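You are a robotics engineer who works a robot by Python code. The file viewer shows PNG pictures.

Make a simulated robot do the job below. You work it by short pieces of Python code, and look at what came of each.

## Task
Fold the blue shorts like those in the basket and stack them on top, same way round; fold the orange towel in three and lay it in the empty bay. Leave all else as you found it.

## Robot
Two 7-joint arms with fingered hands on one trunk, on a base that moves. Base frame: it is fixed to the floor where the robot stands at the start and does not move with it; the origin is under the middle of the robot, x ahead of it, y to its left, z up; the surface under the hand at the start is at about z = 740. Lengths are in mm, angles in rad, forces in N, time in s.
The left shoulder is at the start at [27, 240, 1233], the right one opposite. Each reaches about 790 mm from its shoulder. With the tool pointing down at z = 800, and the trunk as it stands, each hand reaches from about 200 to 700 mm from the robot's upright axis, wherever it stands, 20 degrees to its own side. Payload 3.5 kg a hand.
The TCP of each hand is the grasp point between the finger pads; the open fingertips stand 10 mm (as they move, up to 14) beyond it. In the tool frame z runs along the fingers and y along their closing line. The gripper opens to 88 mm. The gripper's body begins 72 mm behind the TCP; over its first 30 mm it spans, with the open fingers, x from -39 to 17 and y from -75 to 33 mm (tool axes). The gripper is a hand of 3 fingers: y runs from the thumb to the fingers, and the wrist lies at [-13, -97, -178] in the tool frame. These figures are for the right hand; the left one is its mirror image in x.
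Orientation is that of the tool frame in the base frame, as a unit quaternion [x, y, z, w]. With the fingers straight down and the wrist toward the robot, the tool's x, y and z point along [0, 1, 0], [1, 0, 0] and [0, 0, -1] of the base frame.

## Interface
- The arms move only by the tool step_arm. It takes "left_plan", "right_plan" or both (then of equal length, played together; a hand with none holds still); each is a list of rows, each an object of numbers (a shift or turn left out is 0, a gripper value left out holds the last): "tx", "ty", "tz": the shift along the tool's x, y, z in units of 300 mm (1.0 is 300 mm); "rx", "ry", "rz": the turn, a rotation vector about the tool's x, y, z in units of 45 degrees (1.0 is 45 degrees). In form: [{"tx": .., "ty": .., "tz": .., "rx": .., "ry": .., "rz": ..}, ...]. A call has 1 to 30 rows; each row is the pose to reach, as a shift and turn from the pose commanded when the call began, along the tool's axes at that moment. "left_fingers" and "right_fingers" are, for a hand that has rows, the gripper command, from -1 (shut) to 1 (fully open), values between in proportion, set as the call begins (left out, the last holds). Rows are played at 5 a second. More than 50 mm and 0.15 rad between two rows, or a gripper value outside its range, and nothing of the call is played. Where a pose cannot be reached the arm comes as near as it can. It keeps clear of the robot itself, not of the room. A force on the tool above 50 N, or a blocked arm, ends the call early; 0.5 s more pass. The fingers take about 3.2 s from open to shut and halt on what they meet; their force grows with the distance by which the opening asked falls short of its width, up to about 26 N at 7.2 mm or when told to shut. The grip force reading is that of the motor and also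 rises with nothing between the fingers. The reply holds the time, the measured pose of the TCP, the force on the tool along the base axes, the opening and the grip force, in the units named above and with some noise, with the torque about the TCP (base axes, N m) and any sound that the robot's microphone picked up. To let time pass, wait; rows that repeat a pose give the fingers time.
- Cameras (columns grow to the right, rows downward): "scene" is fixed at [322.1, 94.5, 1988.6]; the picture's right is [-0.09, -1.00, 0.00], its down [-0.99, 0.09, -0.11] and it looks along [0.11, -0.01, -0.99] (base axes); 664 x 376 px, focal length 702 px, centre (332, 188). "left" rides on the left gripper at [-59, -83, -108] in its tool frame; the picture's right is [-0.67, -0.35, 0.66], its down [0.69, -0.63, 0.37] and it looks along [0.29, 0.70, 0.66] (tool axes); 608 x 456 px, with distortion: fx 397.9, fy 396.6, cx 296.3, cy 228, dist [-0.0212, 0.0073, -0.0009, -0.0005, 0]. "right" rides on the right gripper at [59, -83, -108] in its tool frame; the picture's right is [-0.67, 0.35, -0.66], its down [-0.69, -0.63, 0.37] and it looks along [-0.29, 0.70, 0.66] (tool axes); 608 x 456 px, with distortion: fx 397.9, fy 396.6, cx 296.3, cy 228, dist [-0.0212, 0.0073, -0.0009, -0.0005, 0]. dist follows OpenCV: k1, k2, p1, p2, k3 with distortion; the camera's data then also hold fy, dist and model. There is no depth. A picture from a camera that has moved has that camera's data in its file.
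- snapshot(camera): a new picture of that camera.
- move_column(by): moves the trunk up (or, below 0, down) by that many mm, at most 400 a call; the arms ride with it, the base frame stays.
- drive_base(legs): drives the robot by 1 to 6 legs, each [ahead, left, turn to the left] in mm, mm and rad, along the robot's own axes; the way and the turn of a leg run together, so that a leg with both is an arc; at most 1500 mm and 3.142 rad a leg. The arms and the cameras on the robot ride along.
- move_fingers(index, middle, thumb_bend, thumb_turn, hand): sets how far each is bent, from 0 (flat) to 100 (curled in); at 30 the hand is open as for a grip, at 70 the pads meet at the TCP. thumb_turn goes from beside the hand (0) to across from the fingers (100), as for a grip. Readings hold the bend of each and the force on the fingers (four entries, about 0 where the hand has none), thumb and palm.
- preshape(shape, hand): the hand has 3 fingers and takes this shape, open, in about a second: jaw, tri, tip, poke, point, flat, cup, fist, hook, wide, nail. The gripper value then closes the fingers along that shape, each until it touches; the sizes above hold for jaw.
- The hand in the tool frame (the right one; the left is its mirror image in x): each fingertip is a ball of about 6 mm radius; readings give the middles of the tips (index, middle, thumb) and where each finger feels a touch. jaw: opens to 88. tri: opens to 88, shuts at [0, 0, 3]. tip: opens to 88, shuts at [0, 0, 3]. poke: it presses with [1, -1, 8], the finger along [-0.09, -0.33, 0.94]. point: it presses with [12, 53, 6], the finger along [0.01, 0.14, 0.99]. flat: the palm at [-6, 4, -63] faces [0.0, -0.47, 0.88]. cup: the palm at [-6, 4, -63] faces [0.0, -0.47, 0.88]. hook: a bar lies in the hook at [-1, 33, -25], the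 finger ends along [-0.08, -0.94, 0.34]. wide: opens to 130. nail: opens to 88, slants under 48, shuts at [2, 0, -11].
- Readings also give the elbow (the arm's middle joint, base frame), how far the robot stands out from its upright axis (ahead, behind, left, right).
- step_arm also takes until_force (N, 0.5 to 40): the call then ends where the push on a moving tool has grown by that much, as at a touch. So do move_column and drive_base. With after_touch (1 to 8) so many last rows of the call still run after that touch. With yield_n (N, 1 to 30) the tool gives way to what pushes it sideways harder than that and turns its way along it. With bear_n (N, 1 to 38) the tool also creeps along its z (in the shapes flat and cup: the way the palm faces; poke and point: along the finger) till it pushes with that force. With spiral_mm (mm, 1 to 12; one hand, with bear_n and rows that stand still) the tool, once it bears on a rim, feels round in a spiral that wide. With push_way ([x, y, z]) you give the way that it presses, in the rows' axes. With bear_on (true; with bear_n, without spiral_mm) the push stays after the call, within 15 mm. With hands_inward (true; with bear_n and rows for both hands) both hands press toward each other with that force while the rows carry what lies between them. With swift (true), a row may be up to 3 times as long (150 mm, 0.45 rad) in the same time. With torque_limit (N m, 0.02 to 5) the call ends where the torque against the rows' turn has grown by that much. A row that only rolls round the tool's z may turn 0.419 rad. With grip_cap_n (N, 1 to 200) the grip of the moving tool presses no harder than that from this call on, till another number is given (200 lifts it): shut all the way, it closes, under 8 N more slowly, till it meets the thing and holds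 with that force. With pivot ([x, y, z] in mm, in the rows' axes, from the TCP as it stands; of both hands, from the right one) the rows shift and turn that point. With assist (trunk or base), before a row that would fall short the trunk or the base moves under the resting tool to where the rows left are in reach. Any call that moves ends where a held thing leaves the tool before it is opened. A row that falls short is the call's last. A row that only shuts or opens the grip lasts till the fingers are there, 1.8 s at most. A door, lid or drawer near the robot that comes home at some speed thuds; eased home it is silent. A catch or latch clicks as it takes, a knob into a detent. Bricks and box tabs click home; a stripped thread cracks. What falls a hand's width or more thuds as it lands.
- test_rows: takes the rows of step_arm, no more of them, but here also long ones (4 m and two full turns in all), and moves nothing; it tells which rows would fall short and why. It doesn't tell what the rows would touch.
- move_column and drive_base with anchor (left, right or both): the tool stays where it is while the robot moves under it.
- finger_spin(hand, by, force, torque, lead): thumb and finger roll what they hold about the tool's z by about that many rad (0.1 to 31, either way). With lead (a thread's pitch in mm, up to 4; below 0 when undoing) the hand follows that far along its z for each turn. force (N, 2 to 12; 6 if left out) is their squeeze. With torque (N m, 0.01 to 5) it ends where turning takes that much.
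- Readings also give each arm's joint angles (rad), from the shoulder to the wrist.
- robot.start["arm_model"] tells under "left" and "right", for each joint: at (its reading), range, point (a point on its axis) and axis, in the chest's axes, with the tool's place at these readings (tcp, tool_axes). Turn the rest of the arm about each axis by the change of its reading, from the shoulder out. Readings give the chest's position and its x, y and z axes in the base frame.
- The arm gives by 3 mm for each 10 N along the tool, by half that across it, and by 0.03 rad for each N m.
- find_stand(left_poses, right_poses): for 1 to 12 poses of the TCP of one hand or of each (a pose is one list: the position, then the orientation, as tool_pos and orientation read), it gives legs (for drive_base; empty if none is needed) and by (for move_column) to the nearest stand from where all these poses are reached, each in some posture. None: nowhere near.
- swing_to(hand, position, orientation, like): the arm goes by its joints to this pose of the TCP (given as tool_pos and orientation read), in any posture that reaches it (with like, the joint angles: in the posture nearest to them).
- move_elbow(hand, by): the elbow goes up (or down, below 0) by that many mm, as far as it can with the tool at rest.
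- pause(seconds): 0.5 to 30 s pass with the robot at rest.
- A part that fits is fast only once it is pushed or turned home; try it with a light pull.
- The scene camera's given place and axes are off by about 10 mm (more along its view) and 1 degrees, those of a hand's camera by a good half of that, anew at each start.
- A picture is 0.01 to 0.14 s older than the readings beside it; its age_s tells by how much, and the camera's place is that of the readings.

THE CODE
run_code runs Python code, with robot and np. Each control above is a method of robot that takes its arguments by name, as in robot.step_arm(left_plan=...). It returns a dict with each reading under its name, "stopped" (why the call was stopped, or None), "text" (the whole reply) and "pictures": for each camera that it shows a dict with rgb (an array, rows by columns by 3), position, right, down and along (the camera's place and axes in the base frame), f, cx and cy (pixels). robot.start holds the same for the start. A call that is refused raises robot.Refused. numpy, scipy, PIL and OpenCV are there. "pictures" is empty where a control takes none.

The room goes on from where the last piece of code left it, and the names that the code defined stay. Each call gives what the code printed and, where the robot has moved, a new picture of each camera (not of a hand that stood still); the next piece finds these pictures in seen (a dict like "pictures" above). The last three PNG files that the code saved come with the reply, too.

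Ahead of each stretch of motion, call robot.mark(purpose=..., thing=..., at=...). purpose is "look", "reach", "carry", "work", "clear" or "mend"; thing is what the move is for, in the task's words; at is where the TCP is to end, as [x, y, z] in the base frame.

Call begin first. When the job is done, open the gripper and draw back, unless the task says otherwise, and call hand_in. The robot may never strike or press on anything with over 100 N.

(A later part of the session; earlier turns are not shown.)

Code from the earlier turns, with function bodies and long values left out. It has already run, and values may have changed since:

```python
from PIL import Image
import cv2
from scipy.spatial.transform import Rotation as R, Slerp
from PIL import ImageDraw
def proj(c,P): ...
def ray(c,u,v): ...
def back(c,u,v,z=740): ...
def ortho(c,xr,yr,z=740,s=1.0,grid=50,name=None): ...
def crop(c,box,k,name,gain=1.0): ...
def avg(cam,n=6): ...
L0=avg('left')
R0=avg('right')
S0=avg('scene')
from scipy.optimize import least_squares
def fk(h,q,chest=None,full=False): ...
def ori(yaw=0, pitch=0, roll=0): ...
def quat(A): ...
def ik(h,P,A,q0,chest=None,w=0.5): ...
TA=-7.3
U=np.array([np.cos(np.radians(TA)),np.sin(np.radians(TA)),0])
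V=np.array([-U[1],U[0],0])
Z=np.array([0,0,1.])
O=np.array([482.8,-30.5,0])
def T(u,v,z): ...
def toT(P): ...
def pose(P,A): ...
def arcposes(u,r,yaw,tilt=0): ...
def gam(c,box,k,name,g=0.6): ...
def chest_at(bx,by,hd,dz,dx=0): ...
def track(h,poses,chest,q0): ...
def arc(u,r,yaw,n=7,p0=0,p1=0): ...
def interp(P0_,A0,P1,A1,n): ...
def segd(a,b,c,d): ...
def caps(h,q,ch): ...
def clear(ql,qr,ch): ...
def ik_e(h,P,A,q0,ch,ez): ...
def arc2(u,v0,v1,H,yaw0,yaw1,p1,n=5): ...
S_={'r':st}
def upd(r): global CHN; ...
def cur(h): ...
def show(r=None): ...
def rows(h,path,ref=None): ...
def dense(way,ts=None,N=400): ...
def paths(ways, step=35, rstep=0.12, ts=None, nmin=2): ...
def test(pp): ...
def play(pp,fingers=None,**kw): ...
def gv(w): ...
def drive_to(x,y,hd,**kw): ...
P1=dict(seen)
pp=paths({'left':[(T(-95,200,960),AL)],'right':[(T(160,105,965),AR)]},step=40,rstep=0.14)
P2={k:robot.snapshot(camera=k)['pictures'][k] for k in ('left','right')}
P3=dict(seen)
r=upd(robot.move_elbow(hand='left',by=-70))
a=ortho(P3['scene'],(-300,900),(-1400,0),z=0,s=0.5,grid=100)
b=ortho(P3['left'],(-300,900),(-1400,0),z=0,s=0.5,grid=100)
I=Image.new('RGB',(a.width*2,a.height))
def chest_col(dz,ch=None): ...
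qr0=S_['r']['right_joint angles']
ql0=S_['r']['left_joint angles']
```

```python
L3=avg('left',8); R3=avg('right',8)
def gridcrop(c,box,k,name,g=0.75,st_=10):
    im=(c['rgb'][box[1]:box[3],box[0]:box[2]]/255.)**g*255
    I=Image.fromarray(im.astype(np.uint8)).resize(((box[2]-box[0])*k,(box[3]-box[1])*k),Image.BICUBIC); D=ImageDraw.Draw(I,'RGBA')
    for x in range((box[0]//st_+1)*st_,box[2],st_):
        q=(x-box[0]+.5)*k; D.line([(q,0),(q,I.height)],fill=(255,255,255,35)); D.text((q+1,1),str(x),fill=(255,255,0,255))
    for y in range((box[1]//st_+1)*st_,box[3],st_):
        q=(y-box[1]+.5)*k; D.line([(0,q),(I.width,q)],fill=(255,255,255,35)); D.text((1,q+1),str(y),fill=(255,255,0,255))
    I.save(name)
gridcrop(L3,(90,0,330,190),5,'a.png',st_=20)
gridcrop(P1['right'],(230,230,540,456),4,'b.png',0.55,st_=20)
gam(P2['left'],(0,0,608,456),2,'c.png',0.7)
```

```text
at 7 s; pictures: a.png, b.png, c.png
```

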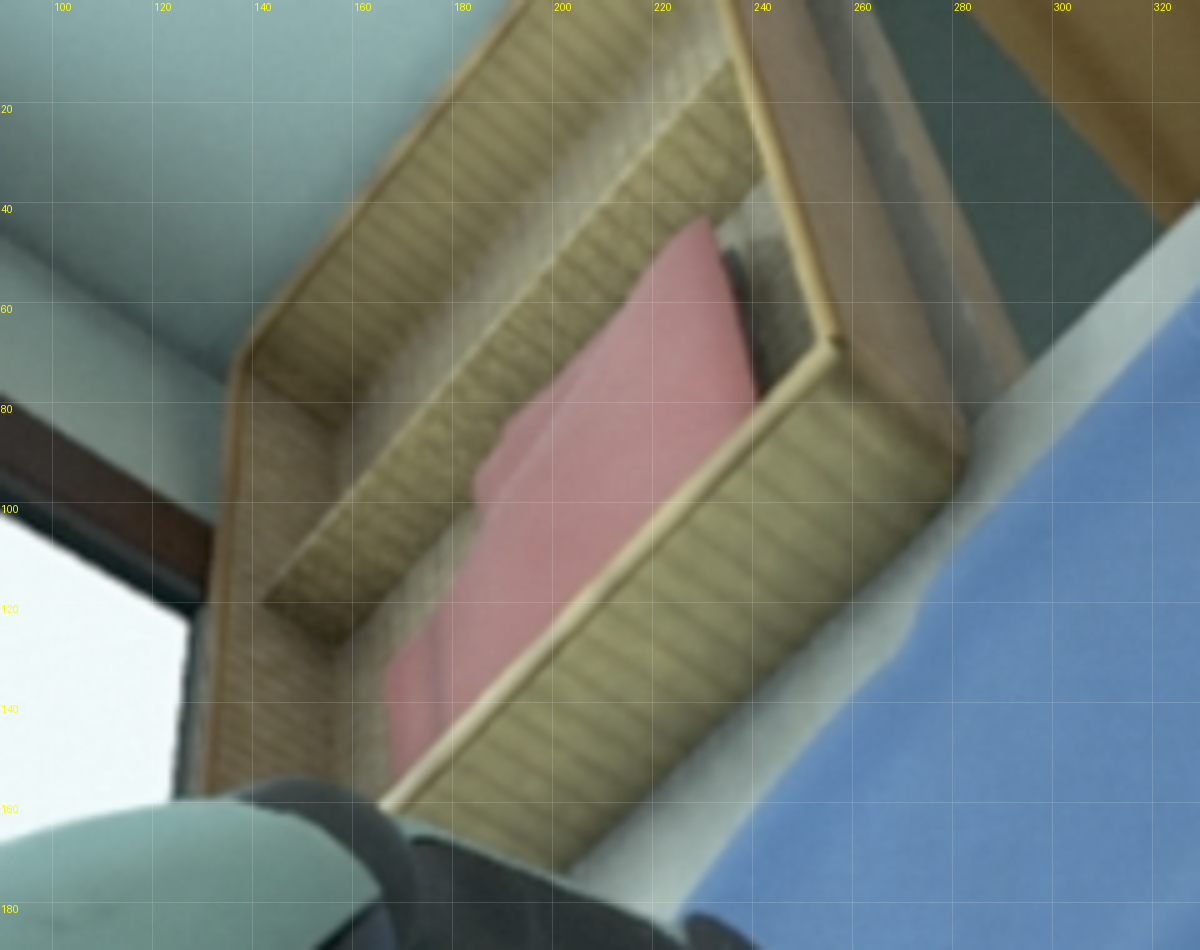

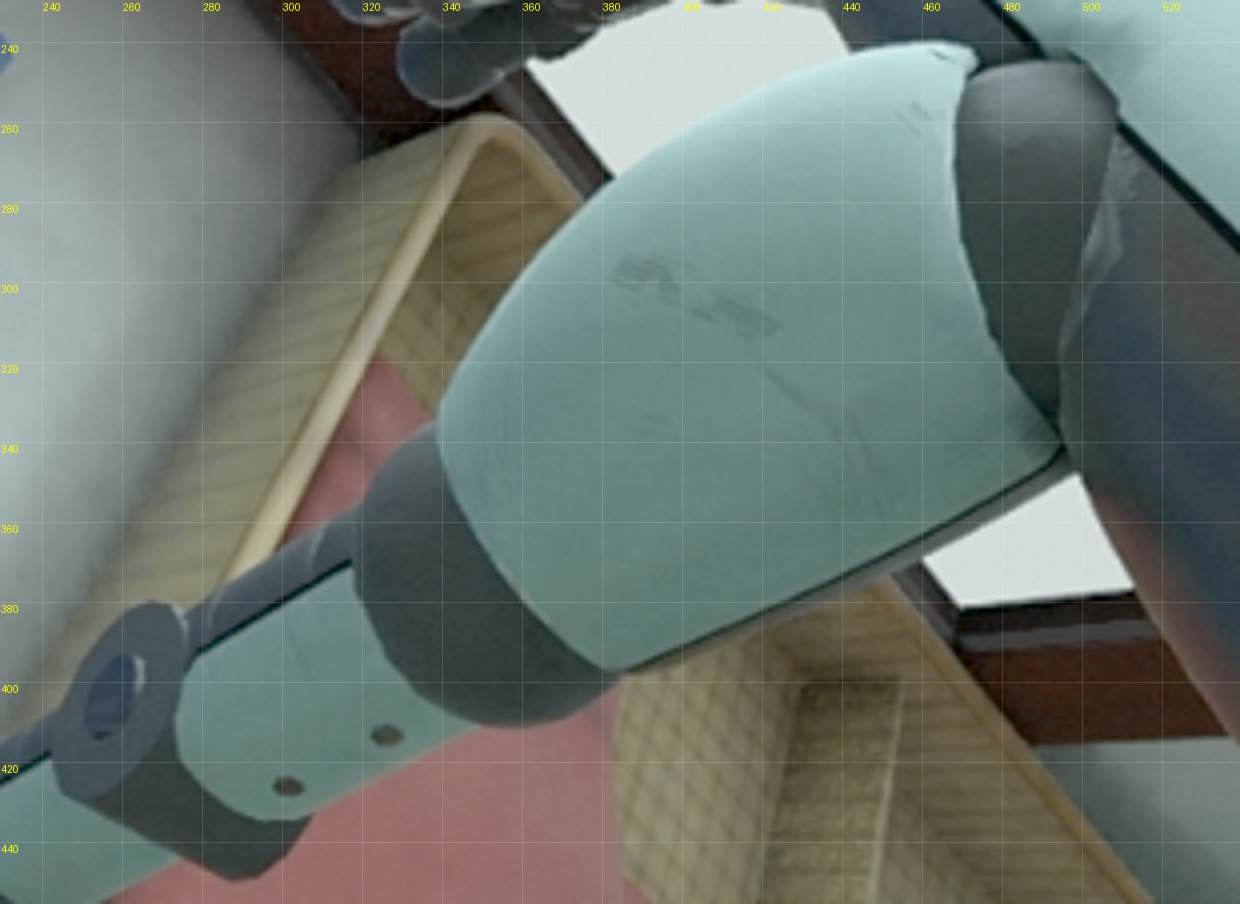

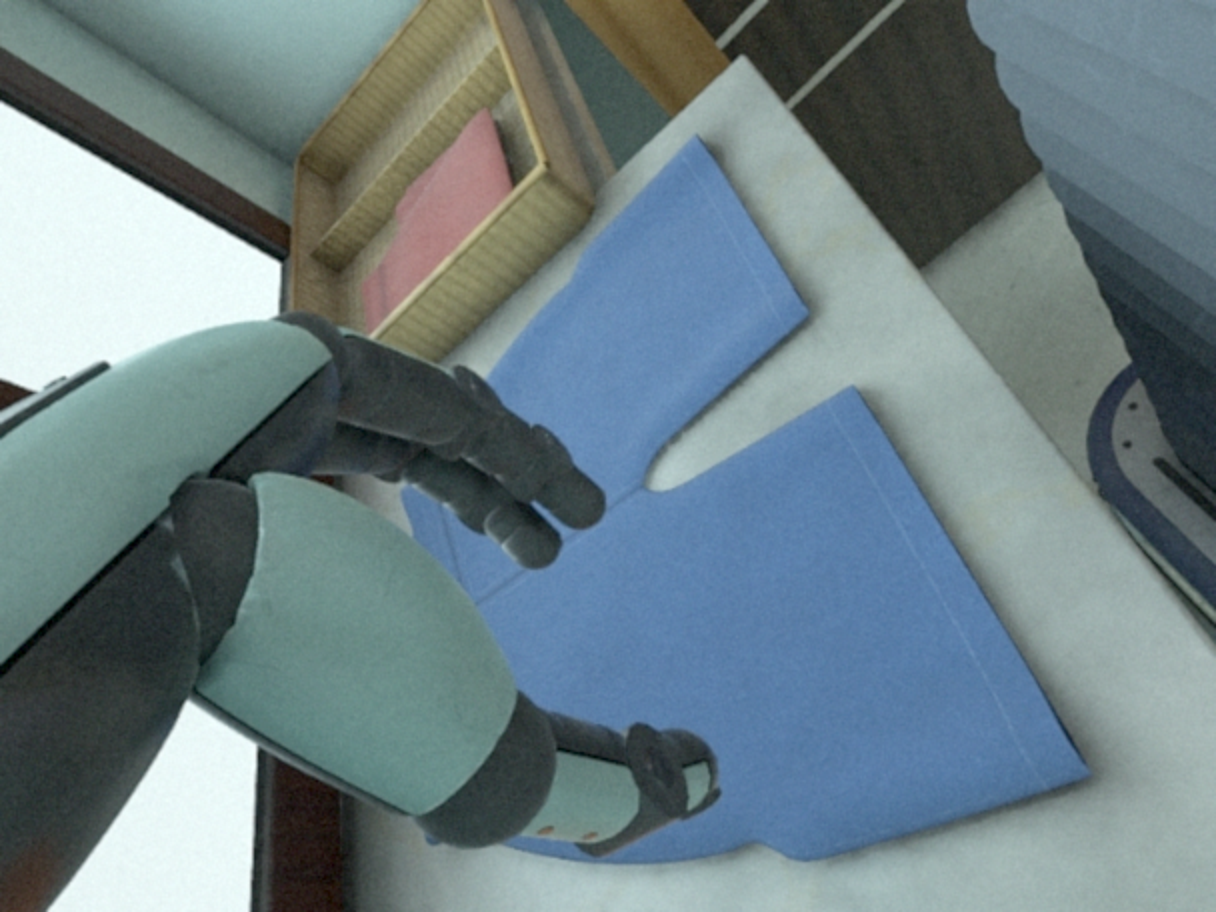

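```python
def tri(obs):
    A=np.zeros((3,3));b=np.zeros(3)
    for c,u,v in obs:
        d=ray(c,u,v); M=np.eye(3)-np.outer(d,d); A+=M; b+=M@c['position']
    P=np.linalg.solve(A,b)
    return P,[float(np.linalg.norm(np.cross(P-c['position'],ray(c,u,v))).round(1)) for c,u,v in obs]
R1=P1['right']
for n,o in dict(rimFL=[(S0,541,15),(R1,352,260)],divTopFar=[(R1,454,400),(L3,142.5,119)],divBotFar=[(R1,430,400),(L3,156,128)],redWL=[(S0,545,59),(R1,323,319)],redWR=[(S0,616.5,62),(L3,166.5,133)],redFR=[(S0,656,170),(L3,230.5,43)],redhem=[(S0,655,94),(L3,184.5,96)]).items():
    P,e=tri(o); print(n,P.round(),toT(P).round(),e)
for n,(u,v,z) in dict(rimNL=(255.5,68,815),rimFR=(138,71,815),botFR=(159,86,745),rimR=(194,0,815),rimN=(234,0,815),botNL=(283,91,740),divTopN=(236,12,790),divBotN=(242,36,745),rimL=(166,160,815)).items():
    P=back(L3,u,v,z); print(n,P.round(),toT(P).round())
for u,v in [(664,196),(590,193),(664,18),(535,100)]:
    print(toT(back(S0,u,v,815)).round())
```

```text
rimFL [ 723. -313.  801.] [ 275. -249.  801.] [2.7, 2.7]
divTopFar [ 691. -572.  779.] [ 276. -510.  779.] [0.1, 0.1]
divBotFar [ 689. -561.  748.] [ 272. -500.  748.] [0.2, 0.2]
redWL [ 650. -319.  776.] [ 203. -264.  776.] [3.5, 3.5]
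redWR [ 638. -444.  769.] [ 206. -391.  769.] [0.7, 0.7]
redFR [ 439. -489.  763.] [  15. -461.  763.] [1.3, 1.3]
redhem [ 576. -507.  763.] [ 153. -461.  763.] [1.7, 1.7]
rimNL [ 412. -230.  815.] [ -45. -207.  815.]
rimFR [ 641. -676.  815.] [ 239. -620.  815.]
botFR [ 660. -731.  745.] [ 265. -672.  745.]
rimR [ 444. -648.  815.] [  40. -617.  815.]
rimN [ 381. -454.  815.] [ -47. -433.  815.]
botNL [ 417. -274.  740.] [ -35. -250.  740.]
divTopN [ 395. -487.  790.] [ -29. -464.  790.]
divBotN [ 420. -517.  745.] [  -0. -490.  745.]
rimL [ 600. -261.  815.] [ 145. -213.  815.]
[ -38. -450.  815.]
[ -37. -326.  815.]
[ 272. -455.  815.]
[ 119. -233.  815.]
at 7 s; pictures: none, as the robot has not moved
```

```python
AL=ori(TA-66); AR=ori(TA+64)
pp=paths({'left':[(T(-92,200,845),AL)],'right':[(T(160,110,850),AR)]},step=25)
print(test(pp))
robot.mark(purpose='reach',thing='blue shorts',at=T(-92,200,750).tolist())
r=play(pp); show()
```

```text
every row is in reach
left fingertips at the last pose, as now bent (base frame): [[420.0, 150.0, 841.0], [434.0, 154.0, 842.0], [408.0, 209.0, 842.0]]
right fingertips at the last pose, as now bent (base frame): [[667.0, 87.0, 846.0], [679.0, 79.0, 847.0], [638.0, 34.0, 847.0]]
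t 8.9 stopped None base [52.1, 36.0, -0.037] chest [47.3, 36.2, 1207.7] trunk [-284.0, 171.0]
  left [416.8, 179.6, 844.5] T [-92. 200. 844.] F [0.0, 0.9, 1.8] w 47.5 gf 0.0 ff [0.1, 0.0, 0.0, 0.0, 0.0, 0.0] elb [138.0, 309.0, 908.0] q [0.12, 0.127, -0.002, 2.056, 1.492, -2.171, -0.173]
  right [655.3, 58.4, 849.4] T [160. 110. 849.] F [1.1, -0.4, 1.0] w 47.5 gf 0.1 ff [0.0, 0.1, 0.1, 0.1, 0.1, 0.0] elb [355.0, -154.0, 1072.0] q [1.133, 0.033, -0.517, 0.621, 1.243, -1.117, -0.311]
at 9 s; pictures: scene, right, left
```

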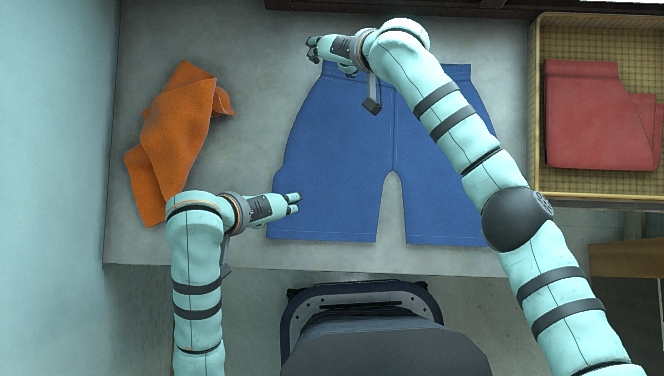

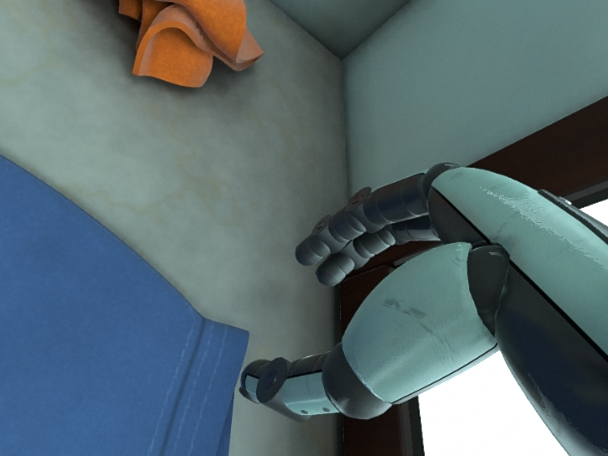

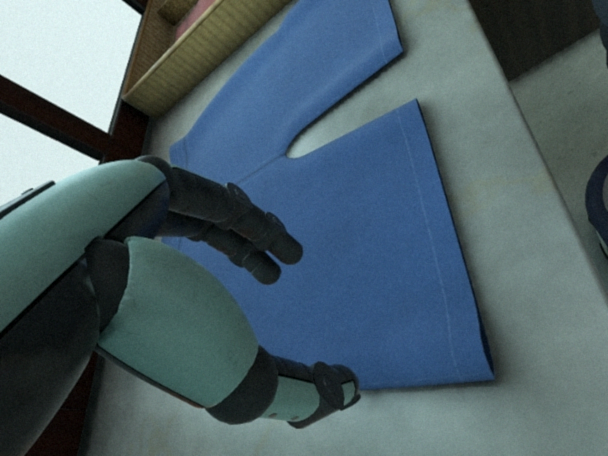

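```python
P4=dict(seen); r4=S_['r']
r=upd(robot.move_column(by=-55)); show()
```

```text
t 10.2 stopped the arm was blocked (left forearm on something outside, left, 0.93 m up); the commanded pose is now the measured one base [52.1, 36.0, -0.037] chest [61.2, 34.7, 1160.5] trunk [-237.0, 218.0]
  left [414.7, 175.9, 791.4] T [-94. 196. 791.] F [1.4, -0.5, 1.9] w 47.6 gf 0.1 ff [0.1, 0.0, 0.0, 0.0, 0.1, 0.0] elb [184.0, 460.0, 930.0] q [0.246, 0.738, -0.435, 2.108, 1.454, -1.452, -0.087]
  right [654.7, 59.0, 795.2] T [159. 111. 795.] F [0.3, -0.8, 0.8] w 47.5 gf 0.0 ff [0.0, 0.0, 0.0, 0.0, 0.0, 0.0] elb [354.0, -157.0, 997.0] q [1.075, 0.017, -0.389, 0.77, 1.096, -1.211, -0.248]
at 10 s; pictures: scene, right, left
```

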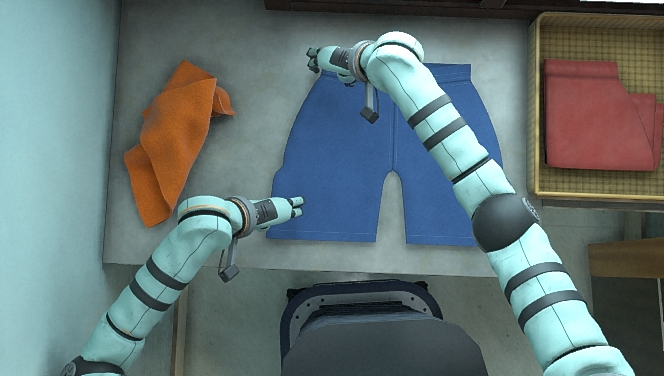

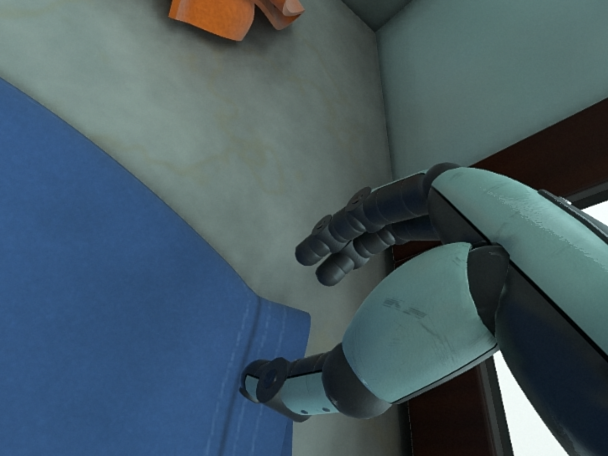

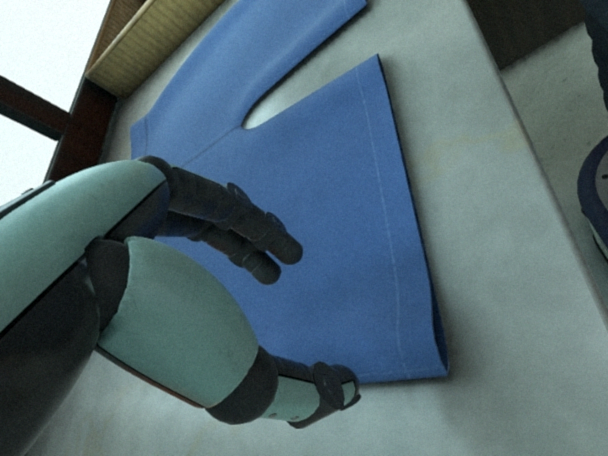

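```python
robot.mark(purpose='mend',thing='left elbow clear of the wall',at=cur('left')[0].tolist())
r=upd(robot.move_elbow(hand='left',by=-55)); show()
L5=avg('left',4);R5=avg('right',4); r5=S_['r']
def mark_tips(c,h,r,name,k=2):
    P=np.array(r[h+'_tool_pos']);A=R.from_quat(r[h+'_orientation']).as_matrix()
    I=Image.fromarray(c['rgb']).resize((c['rgb'].shape[1]*k,c['rgb'].shape[0]*k),Image.BICUBIC);D=ImageDraw.Draw(I)
    for t in r[h+'_fingertips']:
        W=P+A@np.array(t); u,v=(proj(c,W)+.5)*k; rad=6*c['f']/((W-c['position'])@c['along'])*k
        D.ellipse([u-rad,v-rad,u+rad,v+rad],outline=(255,0,0))
        W[2]=742; u,v=(proj(c,W)+.5)*k; D.ellipse([u-4,v-4,u+4,v+4],outline=(255,255,0))
    I.save(name)
mark_tips(L5,'left',r5,'a.png');mark_tips(R5,'right',r5,'b.png')
```

```text
t 11.4 stopped None base [52.2, 36.0, -0.037] chest [61.6, 36.1, 1160.5] trunk [-237.0, 218.0]
  left [414.7, 176.8, 790.7] T [-94. 197. 791.] F [0.8, -0.1, 1.4] w 47.6 gf 0.1 ff [0.0, 0.0, 0.1, 0.0, 0.0, 0.0] elb [149.0, 378.0, 875.0] q [0.14, 0.384, -0.173, 2.1, 1.478, -1.876, -0.131]
  right [654.1, 59.7, 795.1] T [158. 111. 795.] F [1.4, -1.0, 0.3] w 47.5 gf 0.0 ff [0.0, 0.1, 0.0, 0.0, 0.0, 0.1] elb [354.0, -158.0, 995.0] q [1.07, 0.019, -0.391, 0.78, 1.096, -1.216, -0.243]
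at 11 s; pictures: scene, a.png, b.png
```

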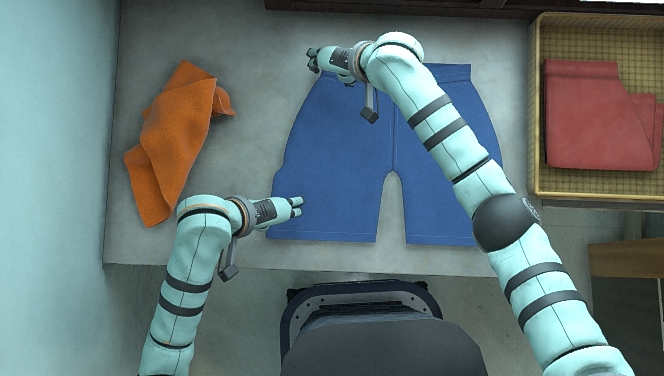

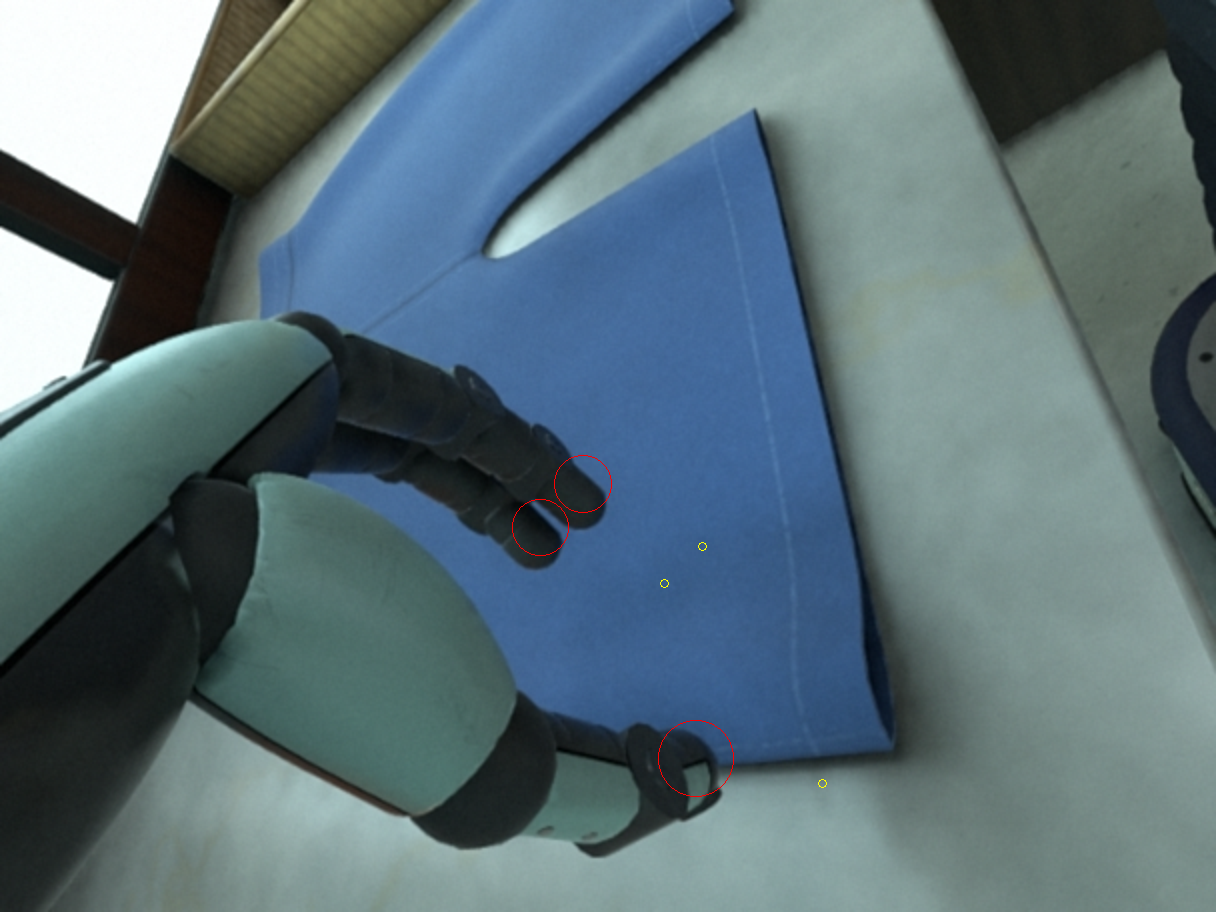

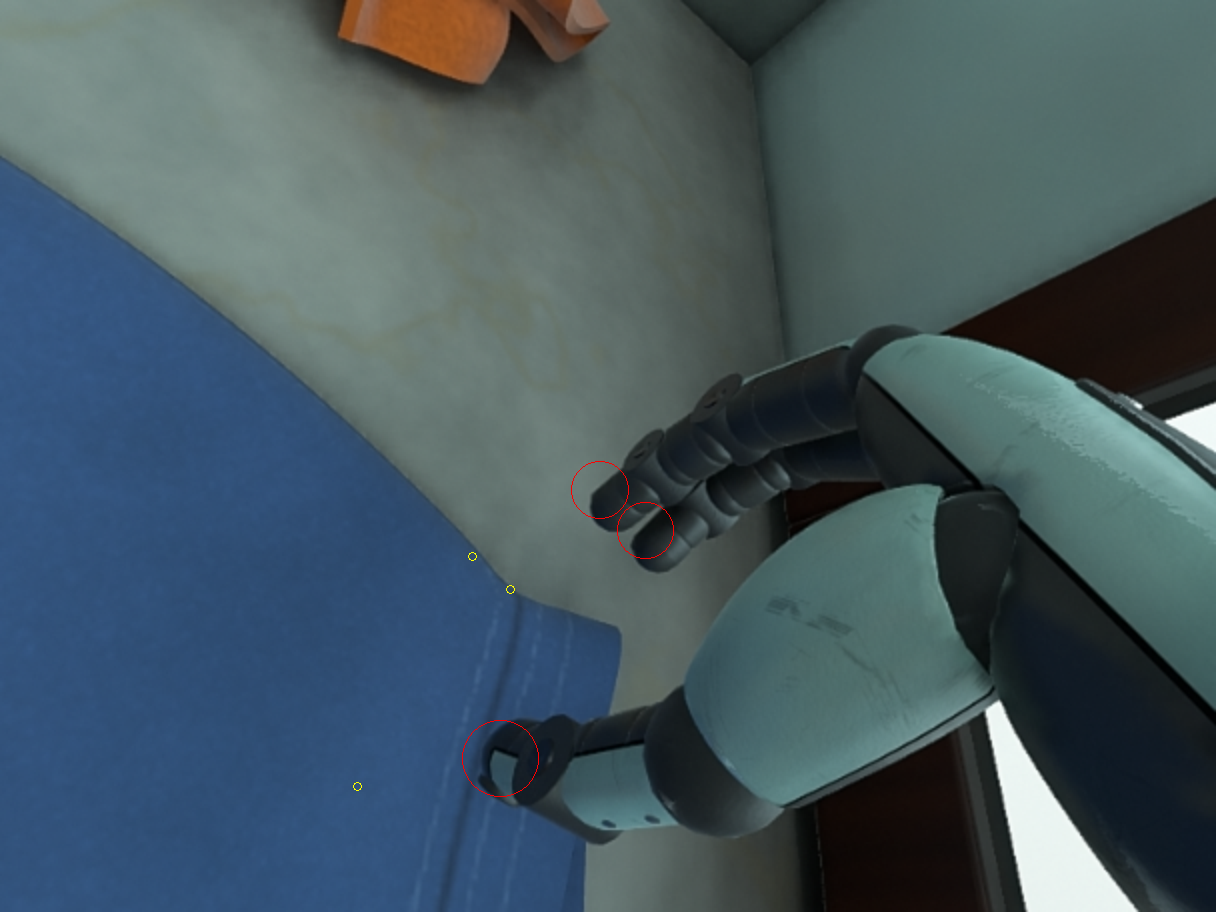

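```python
def corr(c,x):
    c=dict(c); B=np.array([c['right'],c['down'],c['along']]).T
    u_,_,vt=np.linalg.svd(B); B=u_@vt
    c['position']=c['position']+B@x[:3]; B=B@R.from_rotvec(x[3:6]).as_matrix()
    c['right'],c['down'],c['along']=B.T; return c
obs={
'hl':[('left',L0,412,376),('left',P1['left'],498,440),('left',P2['left'],544,386),('left',L3,536,387),('left',P4['left'],494,380),('left',L5,446.5,375),('scene',S0,266.5,238)],
'hli':[('left',P2['left'],427,193),('left',L3,414,180),('left',P4['left'],416,99),('left',L5,377,54),('scene',S0,375.5,242)],
'hri':[('left',P2['left'],404,157),('left',L3,391,143),('left',P4['left'],402,52),('left',L5,366.5,4),('scene',S0,406.5,244)],
'hr':[('left',P2['left'],348,68),('left',L3,335,53),('scene',S0,515.5,247)],
'cr':[('left',L0,583.5,65),('left',P2['left'],323,244),('left',L3,305,236),('left',P4['left'],286,156),('left',L5,242,126),('scene',S0,393.5,170)],
'wl':[('right',R0,79,7),('right',R1,46,29),('right',R3,190,353),('right',P4['right'],249,332),('right',R5,310.5,315),('scene',S0,323.5,58.5),('left',L0,347,66),('left',P1['left'],375,74)],
'wls':[('right',R0,51,12),('right',R3,154,338),('right',P4['right'],203,318),('right',R5,259,297),('scene',S0,321.5,74),('left',L0,355,82)],
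'wc':[('right',R0,125,135),('right',R1,103,170),('left',L0,467,0),('scene',S0,395.5,88)],
'wr':[('right',R0,242,211),('right',R1,232,244),('scene',S0,471,64)],
'tc':[('right',R3,129,141),('right',P4['right'],133,74),('right',R5,169,19),('scene',S0,235.5,114.5),('left',P1['left'],304,240)],
'rimFL':[('scene',S0,541,15),('right',R1,352,260),('left',P4['left'],123,98),('left',L5,86,76)],
}
tips=[]
for h,c,uv in (('left',L5,[(288,249.5),(266.5,270)]),('right',R5,[(308,251.5),(329,272)])):
    P=np.array(r5[h+'_tool_pos']);A=R.from_quat(r5[h+'_orientation']).as_matrix()
    for t,q in zip(r5[h+'_fingertips'],uv): tips.append((h,c,P+A@np.array(t),q))
names=list(obs); X0=np.r_[np.zeros(18),np.concatenate([tri([o[1:] for o in obs[n]])[0] for n in names])]
ci={'left':0,'right':6,'scene':12}
def res(x):
    o=[x[0:3]/4,x[3:6]/.008,x[6:9]/4,x[9:12]/.008,x[12:15]/[8,8,14],x[15:18]/.014]
    for i,n in enumerate(names):
        P=x[18+3*i:21+3*i]
        for k,c,u,v in obs[n]: o.append((proj(corr(c,x[ci[k]:ci[k]+6]),P)-[u,v])/(0.8 if k=='scene' else 1.5))
    for k,c,W,q in tips: o.append((proj(corr(c,x[ci[k]:ci[k]+6]),W)-q)/3)
    return np.concatenate(o)
sol=least_squares(res,X0,loss='soft_l1',x_scale='jac'); CAL={k:sol.x[i:i+6] for k,i in ci.items()}
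print(np.sqrt(np.mean(sol.fun**2)),{k:(v[:3],np.degrees(v[3:])) for k,v in CAL.items()})
for i,n in enumerate(names): print(n,sol.x[18+3*i:21+3*i].round(1),toT(sol.x[18+3*i:21+3*i]).round(1))
def cam(k,n=3): return corr(avg(k,n),CAL[k])
mark_tips(corr(L5,CAL['left']),'left',r5,'a.png');mark_tips(corr(R5,CAL['right']),'right',r5,'b.png')
```

```text
0.5942931934926646 {'left': (array([ 1.33, -2.95, -0.57]), array([ 0.07, -0.03, -0.05])), 'right': (array([-2.8 , -3.55, -5.05]), array([-0.06, -0.29, -0.34])), 'scene': (array([ 1.62, -0.7 ,  8.87]), array([ 0.09, -0.  ,  0.44]))}
hl [386.1 203.3 745.3] [-125.6  219.7  745.3]
hli [359.9  13.5 744. ] [-127.5   28.   744. ]
hri [352.2 -40.6 744.4] [-128.3  -26.6  744.4]
hr [ 327.3 -229.1  748.5] [-129.  -216.7  748.5]
cr [484.8 -32.3 739.7] [  2.2  -1.5 739.7]
wl [697.9  70.8 754.9] [200.5 127.8 754.9]
wls [669.6  77.7 749.6] [171.6 131.1 749.6]
wc [634.1 -50.8 738.3] [152.7  -0.9 738.3]
wr [ 661.1 -190.8  750.3] [ 197.2 -136.4  750.3]
tc [611.5 238.3 747.9] [ 93.5 283.  747.9]
rimFL [ 722.5 -311.2  799.7] [ 273.4 -248.   799.7]
at 11 s; pictures: a.png, b.png
```

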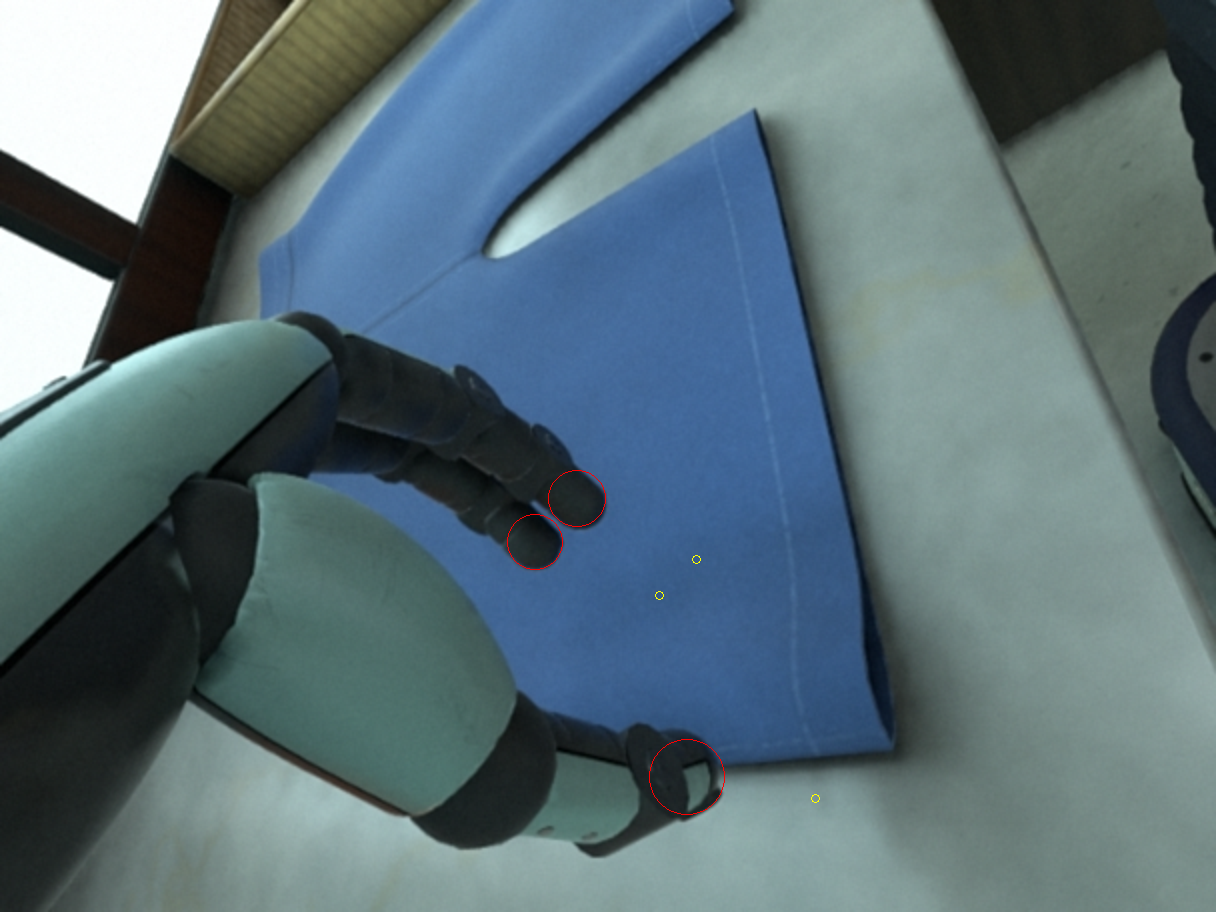

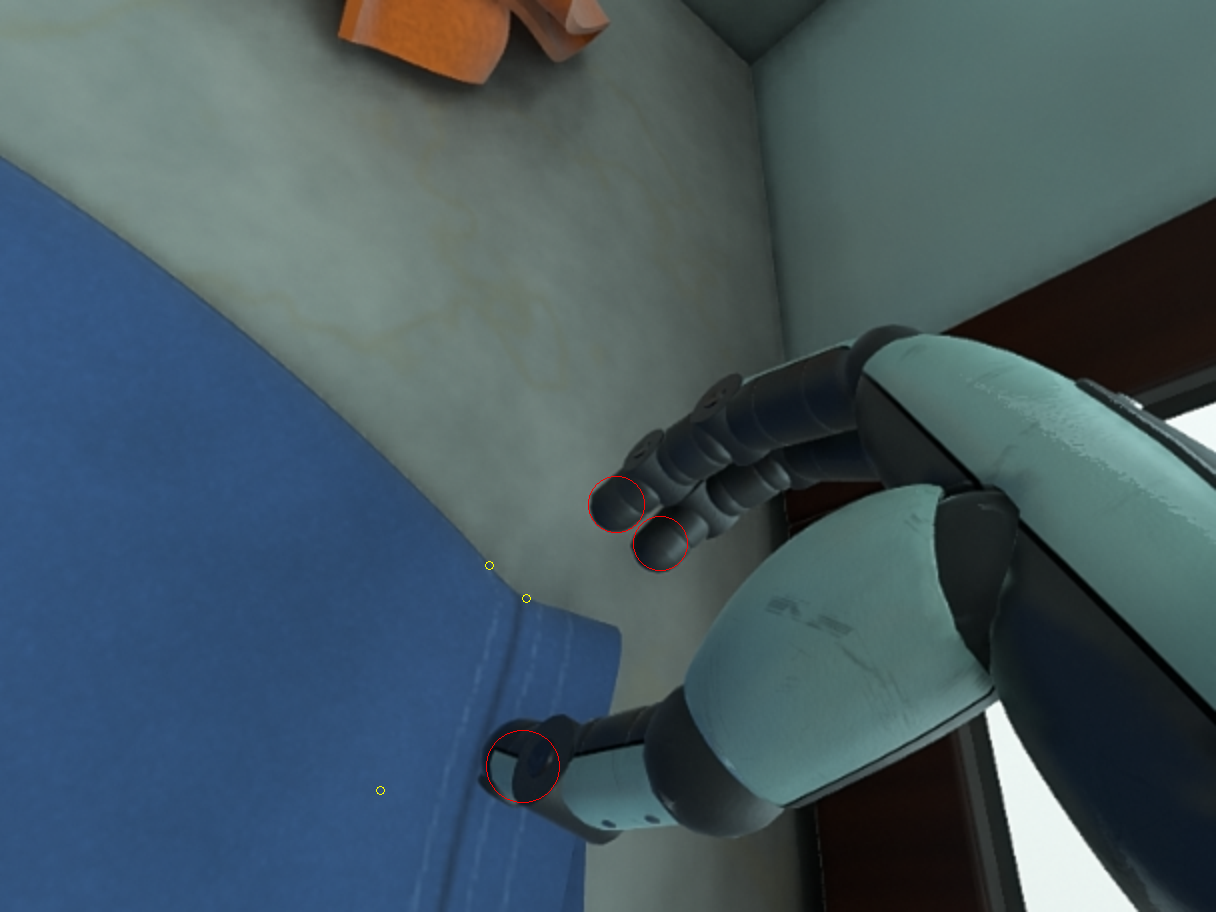

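```python
pp=paths({'left':[(T(-92,196,753),AL)],'right':[(T(160,117,753),AR)]},step=18)
robot.mark(purpose='reach',thing='blue shorts',at=T(-92,196,746).tolist())
r=play(pp); show()
def still(hs,n): return {h:[cur(h)]*n for h in hs}
r=play(still(('left','right'),5),bear_n=7); show(); print(r['text'][:600])
```

```text
t 12.6 stopped None base [52.1, 35.9, -0.037] chest [61.6, 35.9, 1160.2] trunk [-237.0, 218.0]
  left [416.2, 175.3, 752.5] T [-92. 196. 752.] F [0.6, -0.7, 0.5] w 47.5 gf 0.0 ff [0.0, 0.1, 0.0, 0.0, 0.0, 0.0] elb [133.0, 362.0, 868.0] q [0.093, 0.319, -0.169, 2.004, 1.375, -1.777, -0.305]
  right [656.7, 64.9, 752.9] T [160. 117. 753.] F [1.7, 1.1, -0.7] w 47.5 gf 0.1 ff [0.1, 0.0, 0.0, 0.0, 0.0, 0.0] elb [358.0, -135.0, 1010.0] q [1.134, -0.044, -0.38, 0.497, 1.101, -1.009, -0.461]
t 14.2 stopped None base [52.1, 36.0, -0.037] chest [60.1, 35.8, 1160.3] trunk [-237.0, 218.0]
  left [416.2, 175.4, 750.7] T [-92. 196. 751.] F [0.2, -1.5, 7.2] w 48.3 gf 0.1 ff [0.0, 0.0, 0.0, 0.0, 0.0, 0.1] elb [132.0, 361.0, 868.0] q [0.091, 0.318, -0.166, 1.993, 1.374, -1.765, -0.325]
  right [656.4, 65.2, 750.8] T [160. 117. 751.] F [0.5, 0.2, 5.7] w 47.6 gf 0.1 ff [0.0, 0.1, 0.1, 0.0, 0.0, 0.0] elb [360.0, -130.0, 1015.0] q [1.157, -0.054, -0.375, 0.443, 1.108, -0.986, -0.49]
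time: 14.2
left_tool_pos: [416.2, 175.4, 750.7]
left_orientation: [0.989, 0.146, 0.001, 0.004]
left_force: [0.2, -1.5, 7.2]
left_mean force: [0.33, -1.1, 5.53]
left_moment: [-0.13, -0.14, 0.31]
left_gripper_width: 48.3
left_gripper_force: 0.1
left_shape: jaw
left_bend: [48.0, 48.0, 48.0, 100.0]
left_finger forces: [0.0, 0.0, 0.0, 0.0, 0.0, 0.1]
left_fingertips: [[-5.1, 30.7, 3.6], [8.7, 30.2, 2.9], [0.1, -31.3, 3.9]]
left_joint angles: [0.091, 0.318, -0.166, 1.993, 1.374, -1.765, -0.325]
left_elbow: [132.0, 361.0, 868.0]
right_tool_pos: [656.4, 65.2, 750.8]
right_orientation: [0.285, 0.959, -0
at 14 s; pictures: scene, right, left
```

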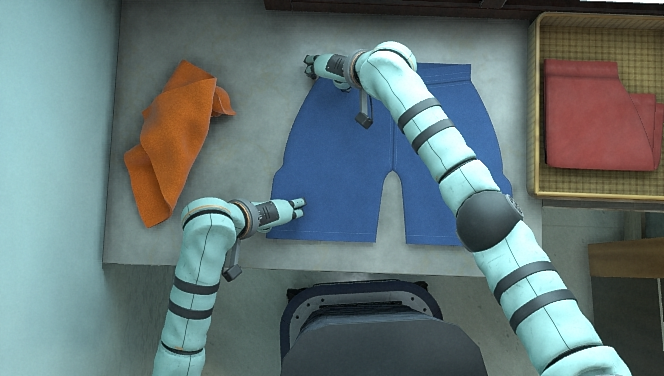

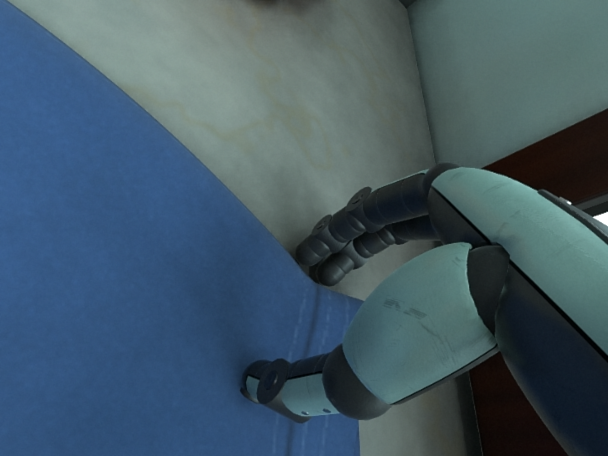

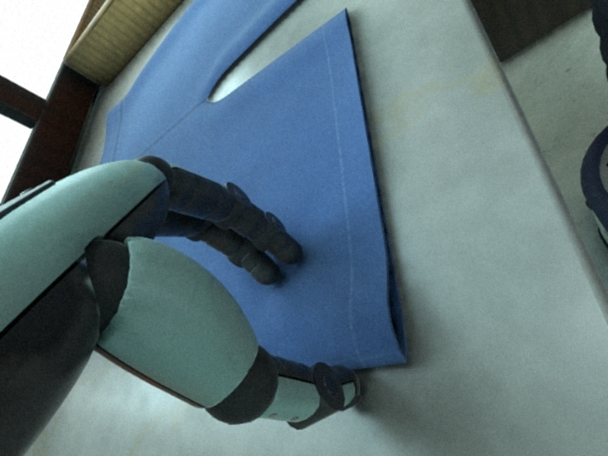

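```python
def pinch(dirs,shift=15,n=8,hold=3,force=7,**kw):
    pp={}
    for h,s in dirs.items():
        P,A=cur(h); y=A[:,1].copy(); y[2]=0
        pp[h]=[(P+y*s*shift*min(1,(i+1)/n),A) for i in range(n+hold)]
    return play(pp,fingers={h:-1 for h in dirs},bear_n=force,**kw)
robot.mark(purpose='work',thing='blue shorts',at=T(-86,182,751).tolist())
r=pinch({'left':1,'right':-1}); show()
print([l for l in r['text'].split('\n') if 'touch' in l or 'tips' in l])
```

```text
t 16.9 stopped None base [52.1, 36.0, -0.037] chest [60.2, 35.4, 1160.2] trunk [-237.0, 218.0]
  left [420.9, 160.3, 751.8] T [-86. 181. 752.] F [1.9, -1.9, 5.8] w 0.0 gf 26.2 ff [0.0, 0.0, 0.0, 0.0, 0.1, 0.0] elb [140.0, 354.0, 866.0] q [0.119, 0.297, -0.197, 1.981, 1.342, -1.763, -0.295]
  right [647.9, 52.4, 751.1] T [153. 103. 751.] F [0.1, 0.3, 5.6] w 0.0 gf 25.9 ff [0.0, 0.0, 0.0, 0.0, 0.0, 0.0] elb [348.0, -153.0, 989.0] q [1.047, -0.003, -0.394, 0.654, 1.08, -1.079, -0.387]
['left_fingertips: [[-4.9, 4.1, 4.0], [10.0, 4.5, 3.2], [-0.1, -8.4, 3.0]]', 'right_fingertips: [[5.4, -1.6, 2.8], [-9.7, 1.2, 3.8], [-0.4, -11.9, 1.7]]']
at 17 s; pictures: scene, right, left
```

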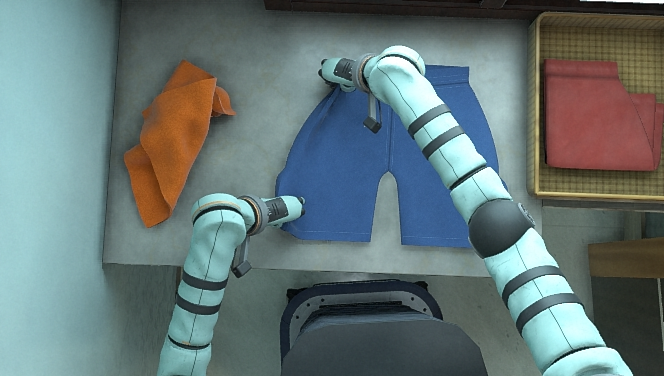

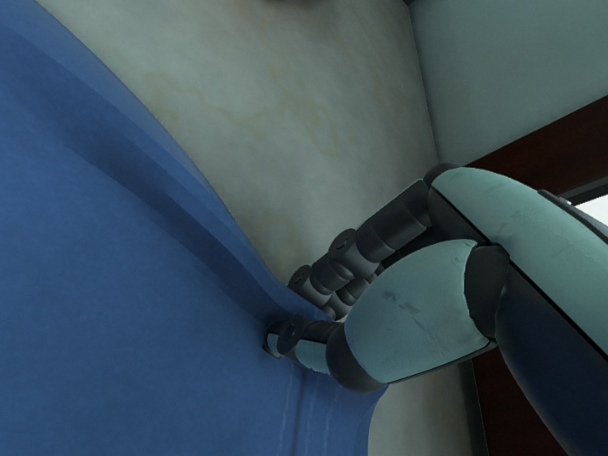

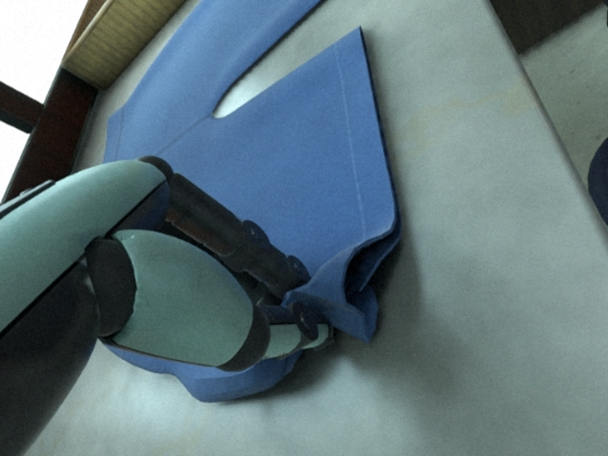

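```python
def orthoT(c,ur,vr,z=742,s=1.5,grid=50,name=None,g=0.85):
    us=np.arange(ur[1],ur[0],-1/s); vs=np.arange(vr[1],vr[0],-1/s)
    Uu,Vv=np.meshgrid(us,vs,indexing='ij')
    W=O+Uu[...,None]*U+Vv[...,None]*V+z*Z
    uv=np.nan_to_num(proj(c,W),nan=-10).astype(np.float32)
    o=cv2.remap(c['rgb'],uv[...,0],uv[...,1],cv2.INTER_CUBIC)
    I=Image.fromarray(((o/255.)**g*255).astype(np.uint8)); D=ImageDraw.Draw(I,'RGBA')
    if grid:
      for x in range(int(np.ceil(ur[0]/grid))*grid,int(ur[1])+1,grid):
        r=(ur[1]-x)*s; D.line([(0,r),(I.width,r)],fill=(255,255,255,60)); D.text((2,r),str(x),fill=(255,255,0,255))
      for y in range(int(np.ceil(vr[0]/grid))*grid,int(vr[1])+1,grid):
        q=(vr[1]-y)*s; D.line([(q,0),(q,I.height)],fill=(255,255,255,60)); D.text((q+2,2),str(y),fill=(255,255,0,255))
    if name: I.save(name)
    return I
orthoT(cam('scene'),(-200,300),(-320,320),s=2,name='a.png')
def foldpose(h,a):
    s=a/180; c=np.cos(np.radians(a)); sn=np.sin(np.radians(a))
    if h=='left': return T(-86,9+172*c,752+163*sn+14*s),ori(TA-66-30*s,-12*s)
    return T(153,8+95*c,751+84*sn+14*s),ori(TA+64+26*s,35*s)
angs=np.r_[4,np.arange(11,181,8.45)]
ql=S_['r']['left_joint angles'];qr=S_['r']['right_joint angles']
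for a in angs:
    ql,el=ik('left',*foldpose('left',a),ql,CHN); qr,er=ik('right',*foldpose('right',a),qr,CHN)
    print(round(a),ql,round(el,1),fk('left',ql,CHN,True)[2][3].round(),qr,round(er,1),fk('right',qr,CHN,True)[2][3].round(),np.round(clear(ql,qr,CHN)))
print(test({h:[foldpose(h,a) for a in angs] for h in ('left','right')}))
```

```text
4 [ 0.14  0.31 -0.2   2.    1.37 -1.8  -0.25] 0.0 [148. 358. 868.] [ 1.04  0.   -0.39  0.68  1.09 -1.09 -0.39] 0.0 [ 348. -155.  987.] [149.   3.   5.]
11 [ 0.18  0.34 -0.22  2.05  1.43 -1.86 -0.16] 0.0 [160. 365. 872.] [ 1.01  0.02 -0.38  0.75  1.11 -1.13 -0.38] 0.0 [ 345. -163.  982.] [149.   3.   5.]
19 [ 0.23  0.38 -0.25  2.1   1.49 -1.93 -0.05] 0.0 [178. 372. 878.] [ 0.99  0.05 -0.37  0.83  1.14 -1.17 -0.38] 0.0 [ 342. -172.  976.] [149.   4.   5.]
28 [ 0.3   0.41 -0.28  2.13  1.55 -1.98  0.06] 0.0 [198. 376. 885.] [ 0.97  0.07 -0.36  0.9   1.18 -1.21 -0.39] 0.0 [ 340. -181.  972.] [148.   4.   5.]
36 [ 0.37  0.43 -0.32  2.16  1.61 -2.03  0.17] 0.0 [220. 377. 893.] [ 0.95  0.1  -0.34  0.96  1.23 -1.24 -0.4 ] 0.0 [ 337. -191.  968.] [148.   4.   5.]
45 [ 0.45  0.44 -0.37  2.18  1.65 -2.07  0.27] 0.0 [243. 374. 901.] [ 0.92  0.12 -0.32  1.02  1.27 -1.28 -0.42] 0.0 [ 335. -200.  964.] [146.   4.   5.]
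53 [ 0.53  0.43 -0.43  2.18  1.68 -2.1   0.36] 0.0 [265. 366. 910.] [ 0.9   0.15 -0.3   1.06  1.33 -1.31 -0.44] 0.0 [ 332. -210.  961.] [144.   4.   5.]
62 [ 0.61  0.41 -0.48  2.17  1.7  -2.12  0.44] 0.0 [286. 353. 919.] [ 0.89  0.18 -0.28  1.1   1.38 -1.34 -0.47] 0.0 [ 329. -220.  959.] [142.   4.   5.]
70 [ 0.68  0.37 -0.54  2.15  1.71 -2.14  0.51] 0.0 [304. 336. 927.] [ 0.87  0.2  -0.25  1.13  1.44 -1.37 -0.5 ] 0.0 [ 326. -229.  956.] [139.   4.   5.]
79 [ 0.74  0.32 -0.58  2.11  1.71 -2.15  0.55] 0.0 [318. 317. 934.] [ 0.85  0.22 -0.23  1.14  1.5  -1.4  -0.54] 0.0 [ 323. -238.  954.] [137.   4.   5.]
87 [ 0.8   0.27 -0.63  2.06  1.69 -2.15  0.57] 0.0 [328. 295. 940.] [ 0.83  0.25 -0.2   1.15  1.56 -1.43 -0.59] 0.0 [ 320. -246.  953.] [132.   4.   1.]
96 [ 0.84  0.2  -0.67  2.    1.66 -2.15  0.57] 0.0 [333. 272. 943.] [ 0.82  0.27 -0.17  1.14  1.62 -1.45 -0.64] 0.0 [ 317. -254.  951.] [120.   4.   1.]
104 [ 0.86  0.13 -0.7   1.93  1.62 -2.14  0.55] 0.0 [335. 250. 946.] [ 0.81  0.28 -0.14  1.13  1.68 -1.48 -0.69] 0.0 [ 314. -260.  950.] [107.   4.   1.]
112 [ 0.88  0.07 -0.73  1.86  1.57 -2.12  0.52] 0.0 [333. 229. 947.] [ 0.8   0.3  -0.11  1.1   1.74 -1.51 -0.75] 0.0 [ 312. -265.  950.] [92.  4.  1.]
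121 [ 0.89  0.01 -0.75  1.77  1.51 -2.08  0.46] 0.0 [329. 209. 948.] [ 0.79  0.31 -0.09  1.06  1.8  -1.55 -0.81] 0.0 [ 312. -269.  950.] [77.  4.  1.]
129 [ 0.9  -0.05 -0.78  1.68  1.45 -2.03  0.39] 0.0 [324. 193. 948.] [ 0.8   0.31 -0.06  1.    1.86 -1.58 -0.88] 0.0 [ 312. -272.  951.] [61.  4.  1.]
138 [ 0.9  -0.1  -0.8   1.59  1.39 -1.96  0.31] 0.0 [318. 178. 949.] [ 0.8   0.32 -0.03  0.93  1.91 -1.62 -0.95] 0.0 [ 314. -274.  954.] [47.  4.  1.]
146 [ 0.9  -0.14 -0.82  1.5   1.33 -1.89  0.23] 0.0 [313. 166. 950.] [ 0.82  0.32 -0.    0.84  1.95 -1.66 -1.03] 0.0 [ 318. -274.  958.] [36.  3.  1.]
155 [ 0.9  -0.18 -0.85  1.4   1.28 -1.82  0.15] 0.0 [308. 157. 950.] [ 0.85  0.32  0.02  0.72  2.   -1.69 -1.11] 0.0 [ 324. -272.  964.] [26.  3.  1.]
163 [ 0.9  -0.21 -0.87  1.31  1.24 -1.74  0.06] 0.0 [303. 149. 951.] [ 0.9   0.32  0.05  0.56  2.03 -1.73 -1.22] 0.0 [ 336. -269.  977.] [27.  3.  1.]
172 [ 0.89 -0.23 -0.89  1.22  1.2  -1.66 -0.03] 0.0 [299. 143. 951.] [ 1.06  0.32  0.09  0.19  2.05 -1.76 -1.44] 1.1 [ 365. -260. 1015.] [32.  2.  0.]
180 [ 0.89 -0.25 -0.91  1.13  1.17 -1.58 -0.12] 0.0 [295. 138. 950.] [ 1.04  0.32  0.13  0.19  2.03 -1.78 -1.46] 11.1 [ 361. -261. 1010.] [35.  2.  0.]
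right hand would fall short: row 22 (row 22: the arm is stretched; short by 11.0 mm and 0.035 rad; the last pose is in reach with the trunk moved by -100.0 mm; with assist the robot looks for a place from which the rows are in reach)
left fingertips at the last pose, as now bent (base frame): [[371.0, -182.0, 757.0], [385.0, -187.0, 758.0], [378.0, -172.0, 761.0]]
right fingertips at the last pose, as now bent (base frame): [[618.0, -134.0, 759.0], [633.0, -134.0, 760.0], [622.0, -145.0, 754.0]]
at 17 s; pictures: scene, a.png
```

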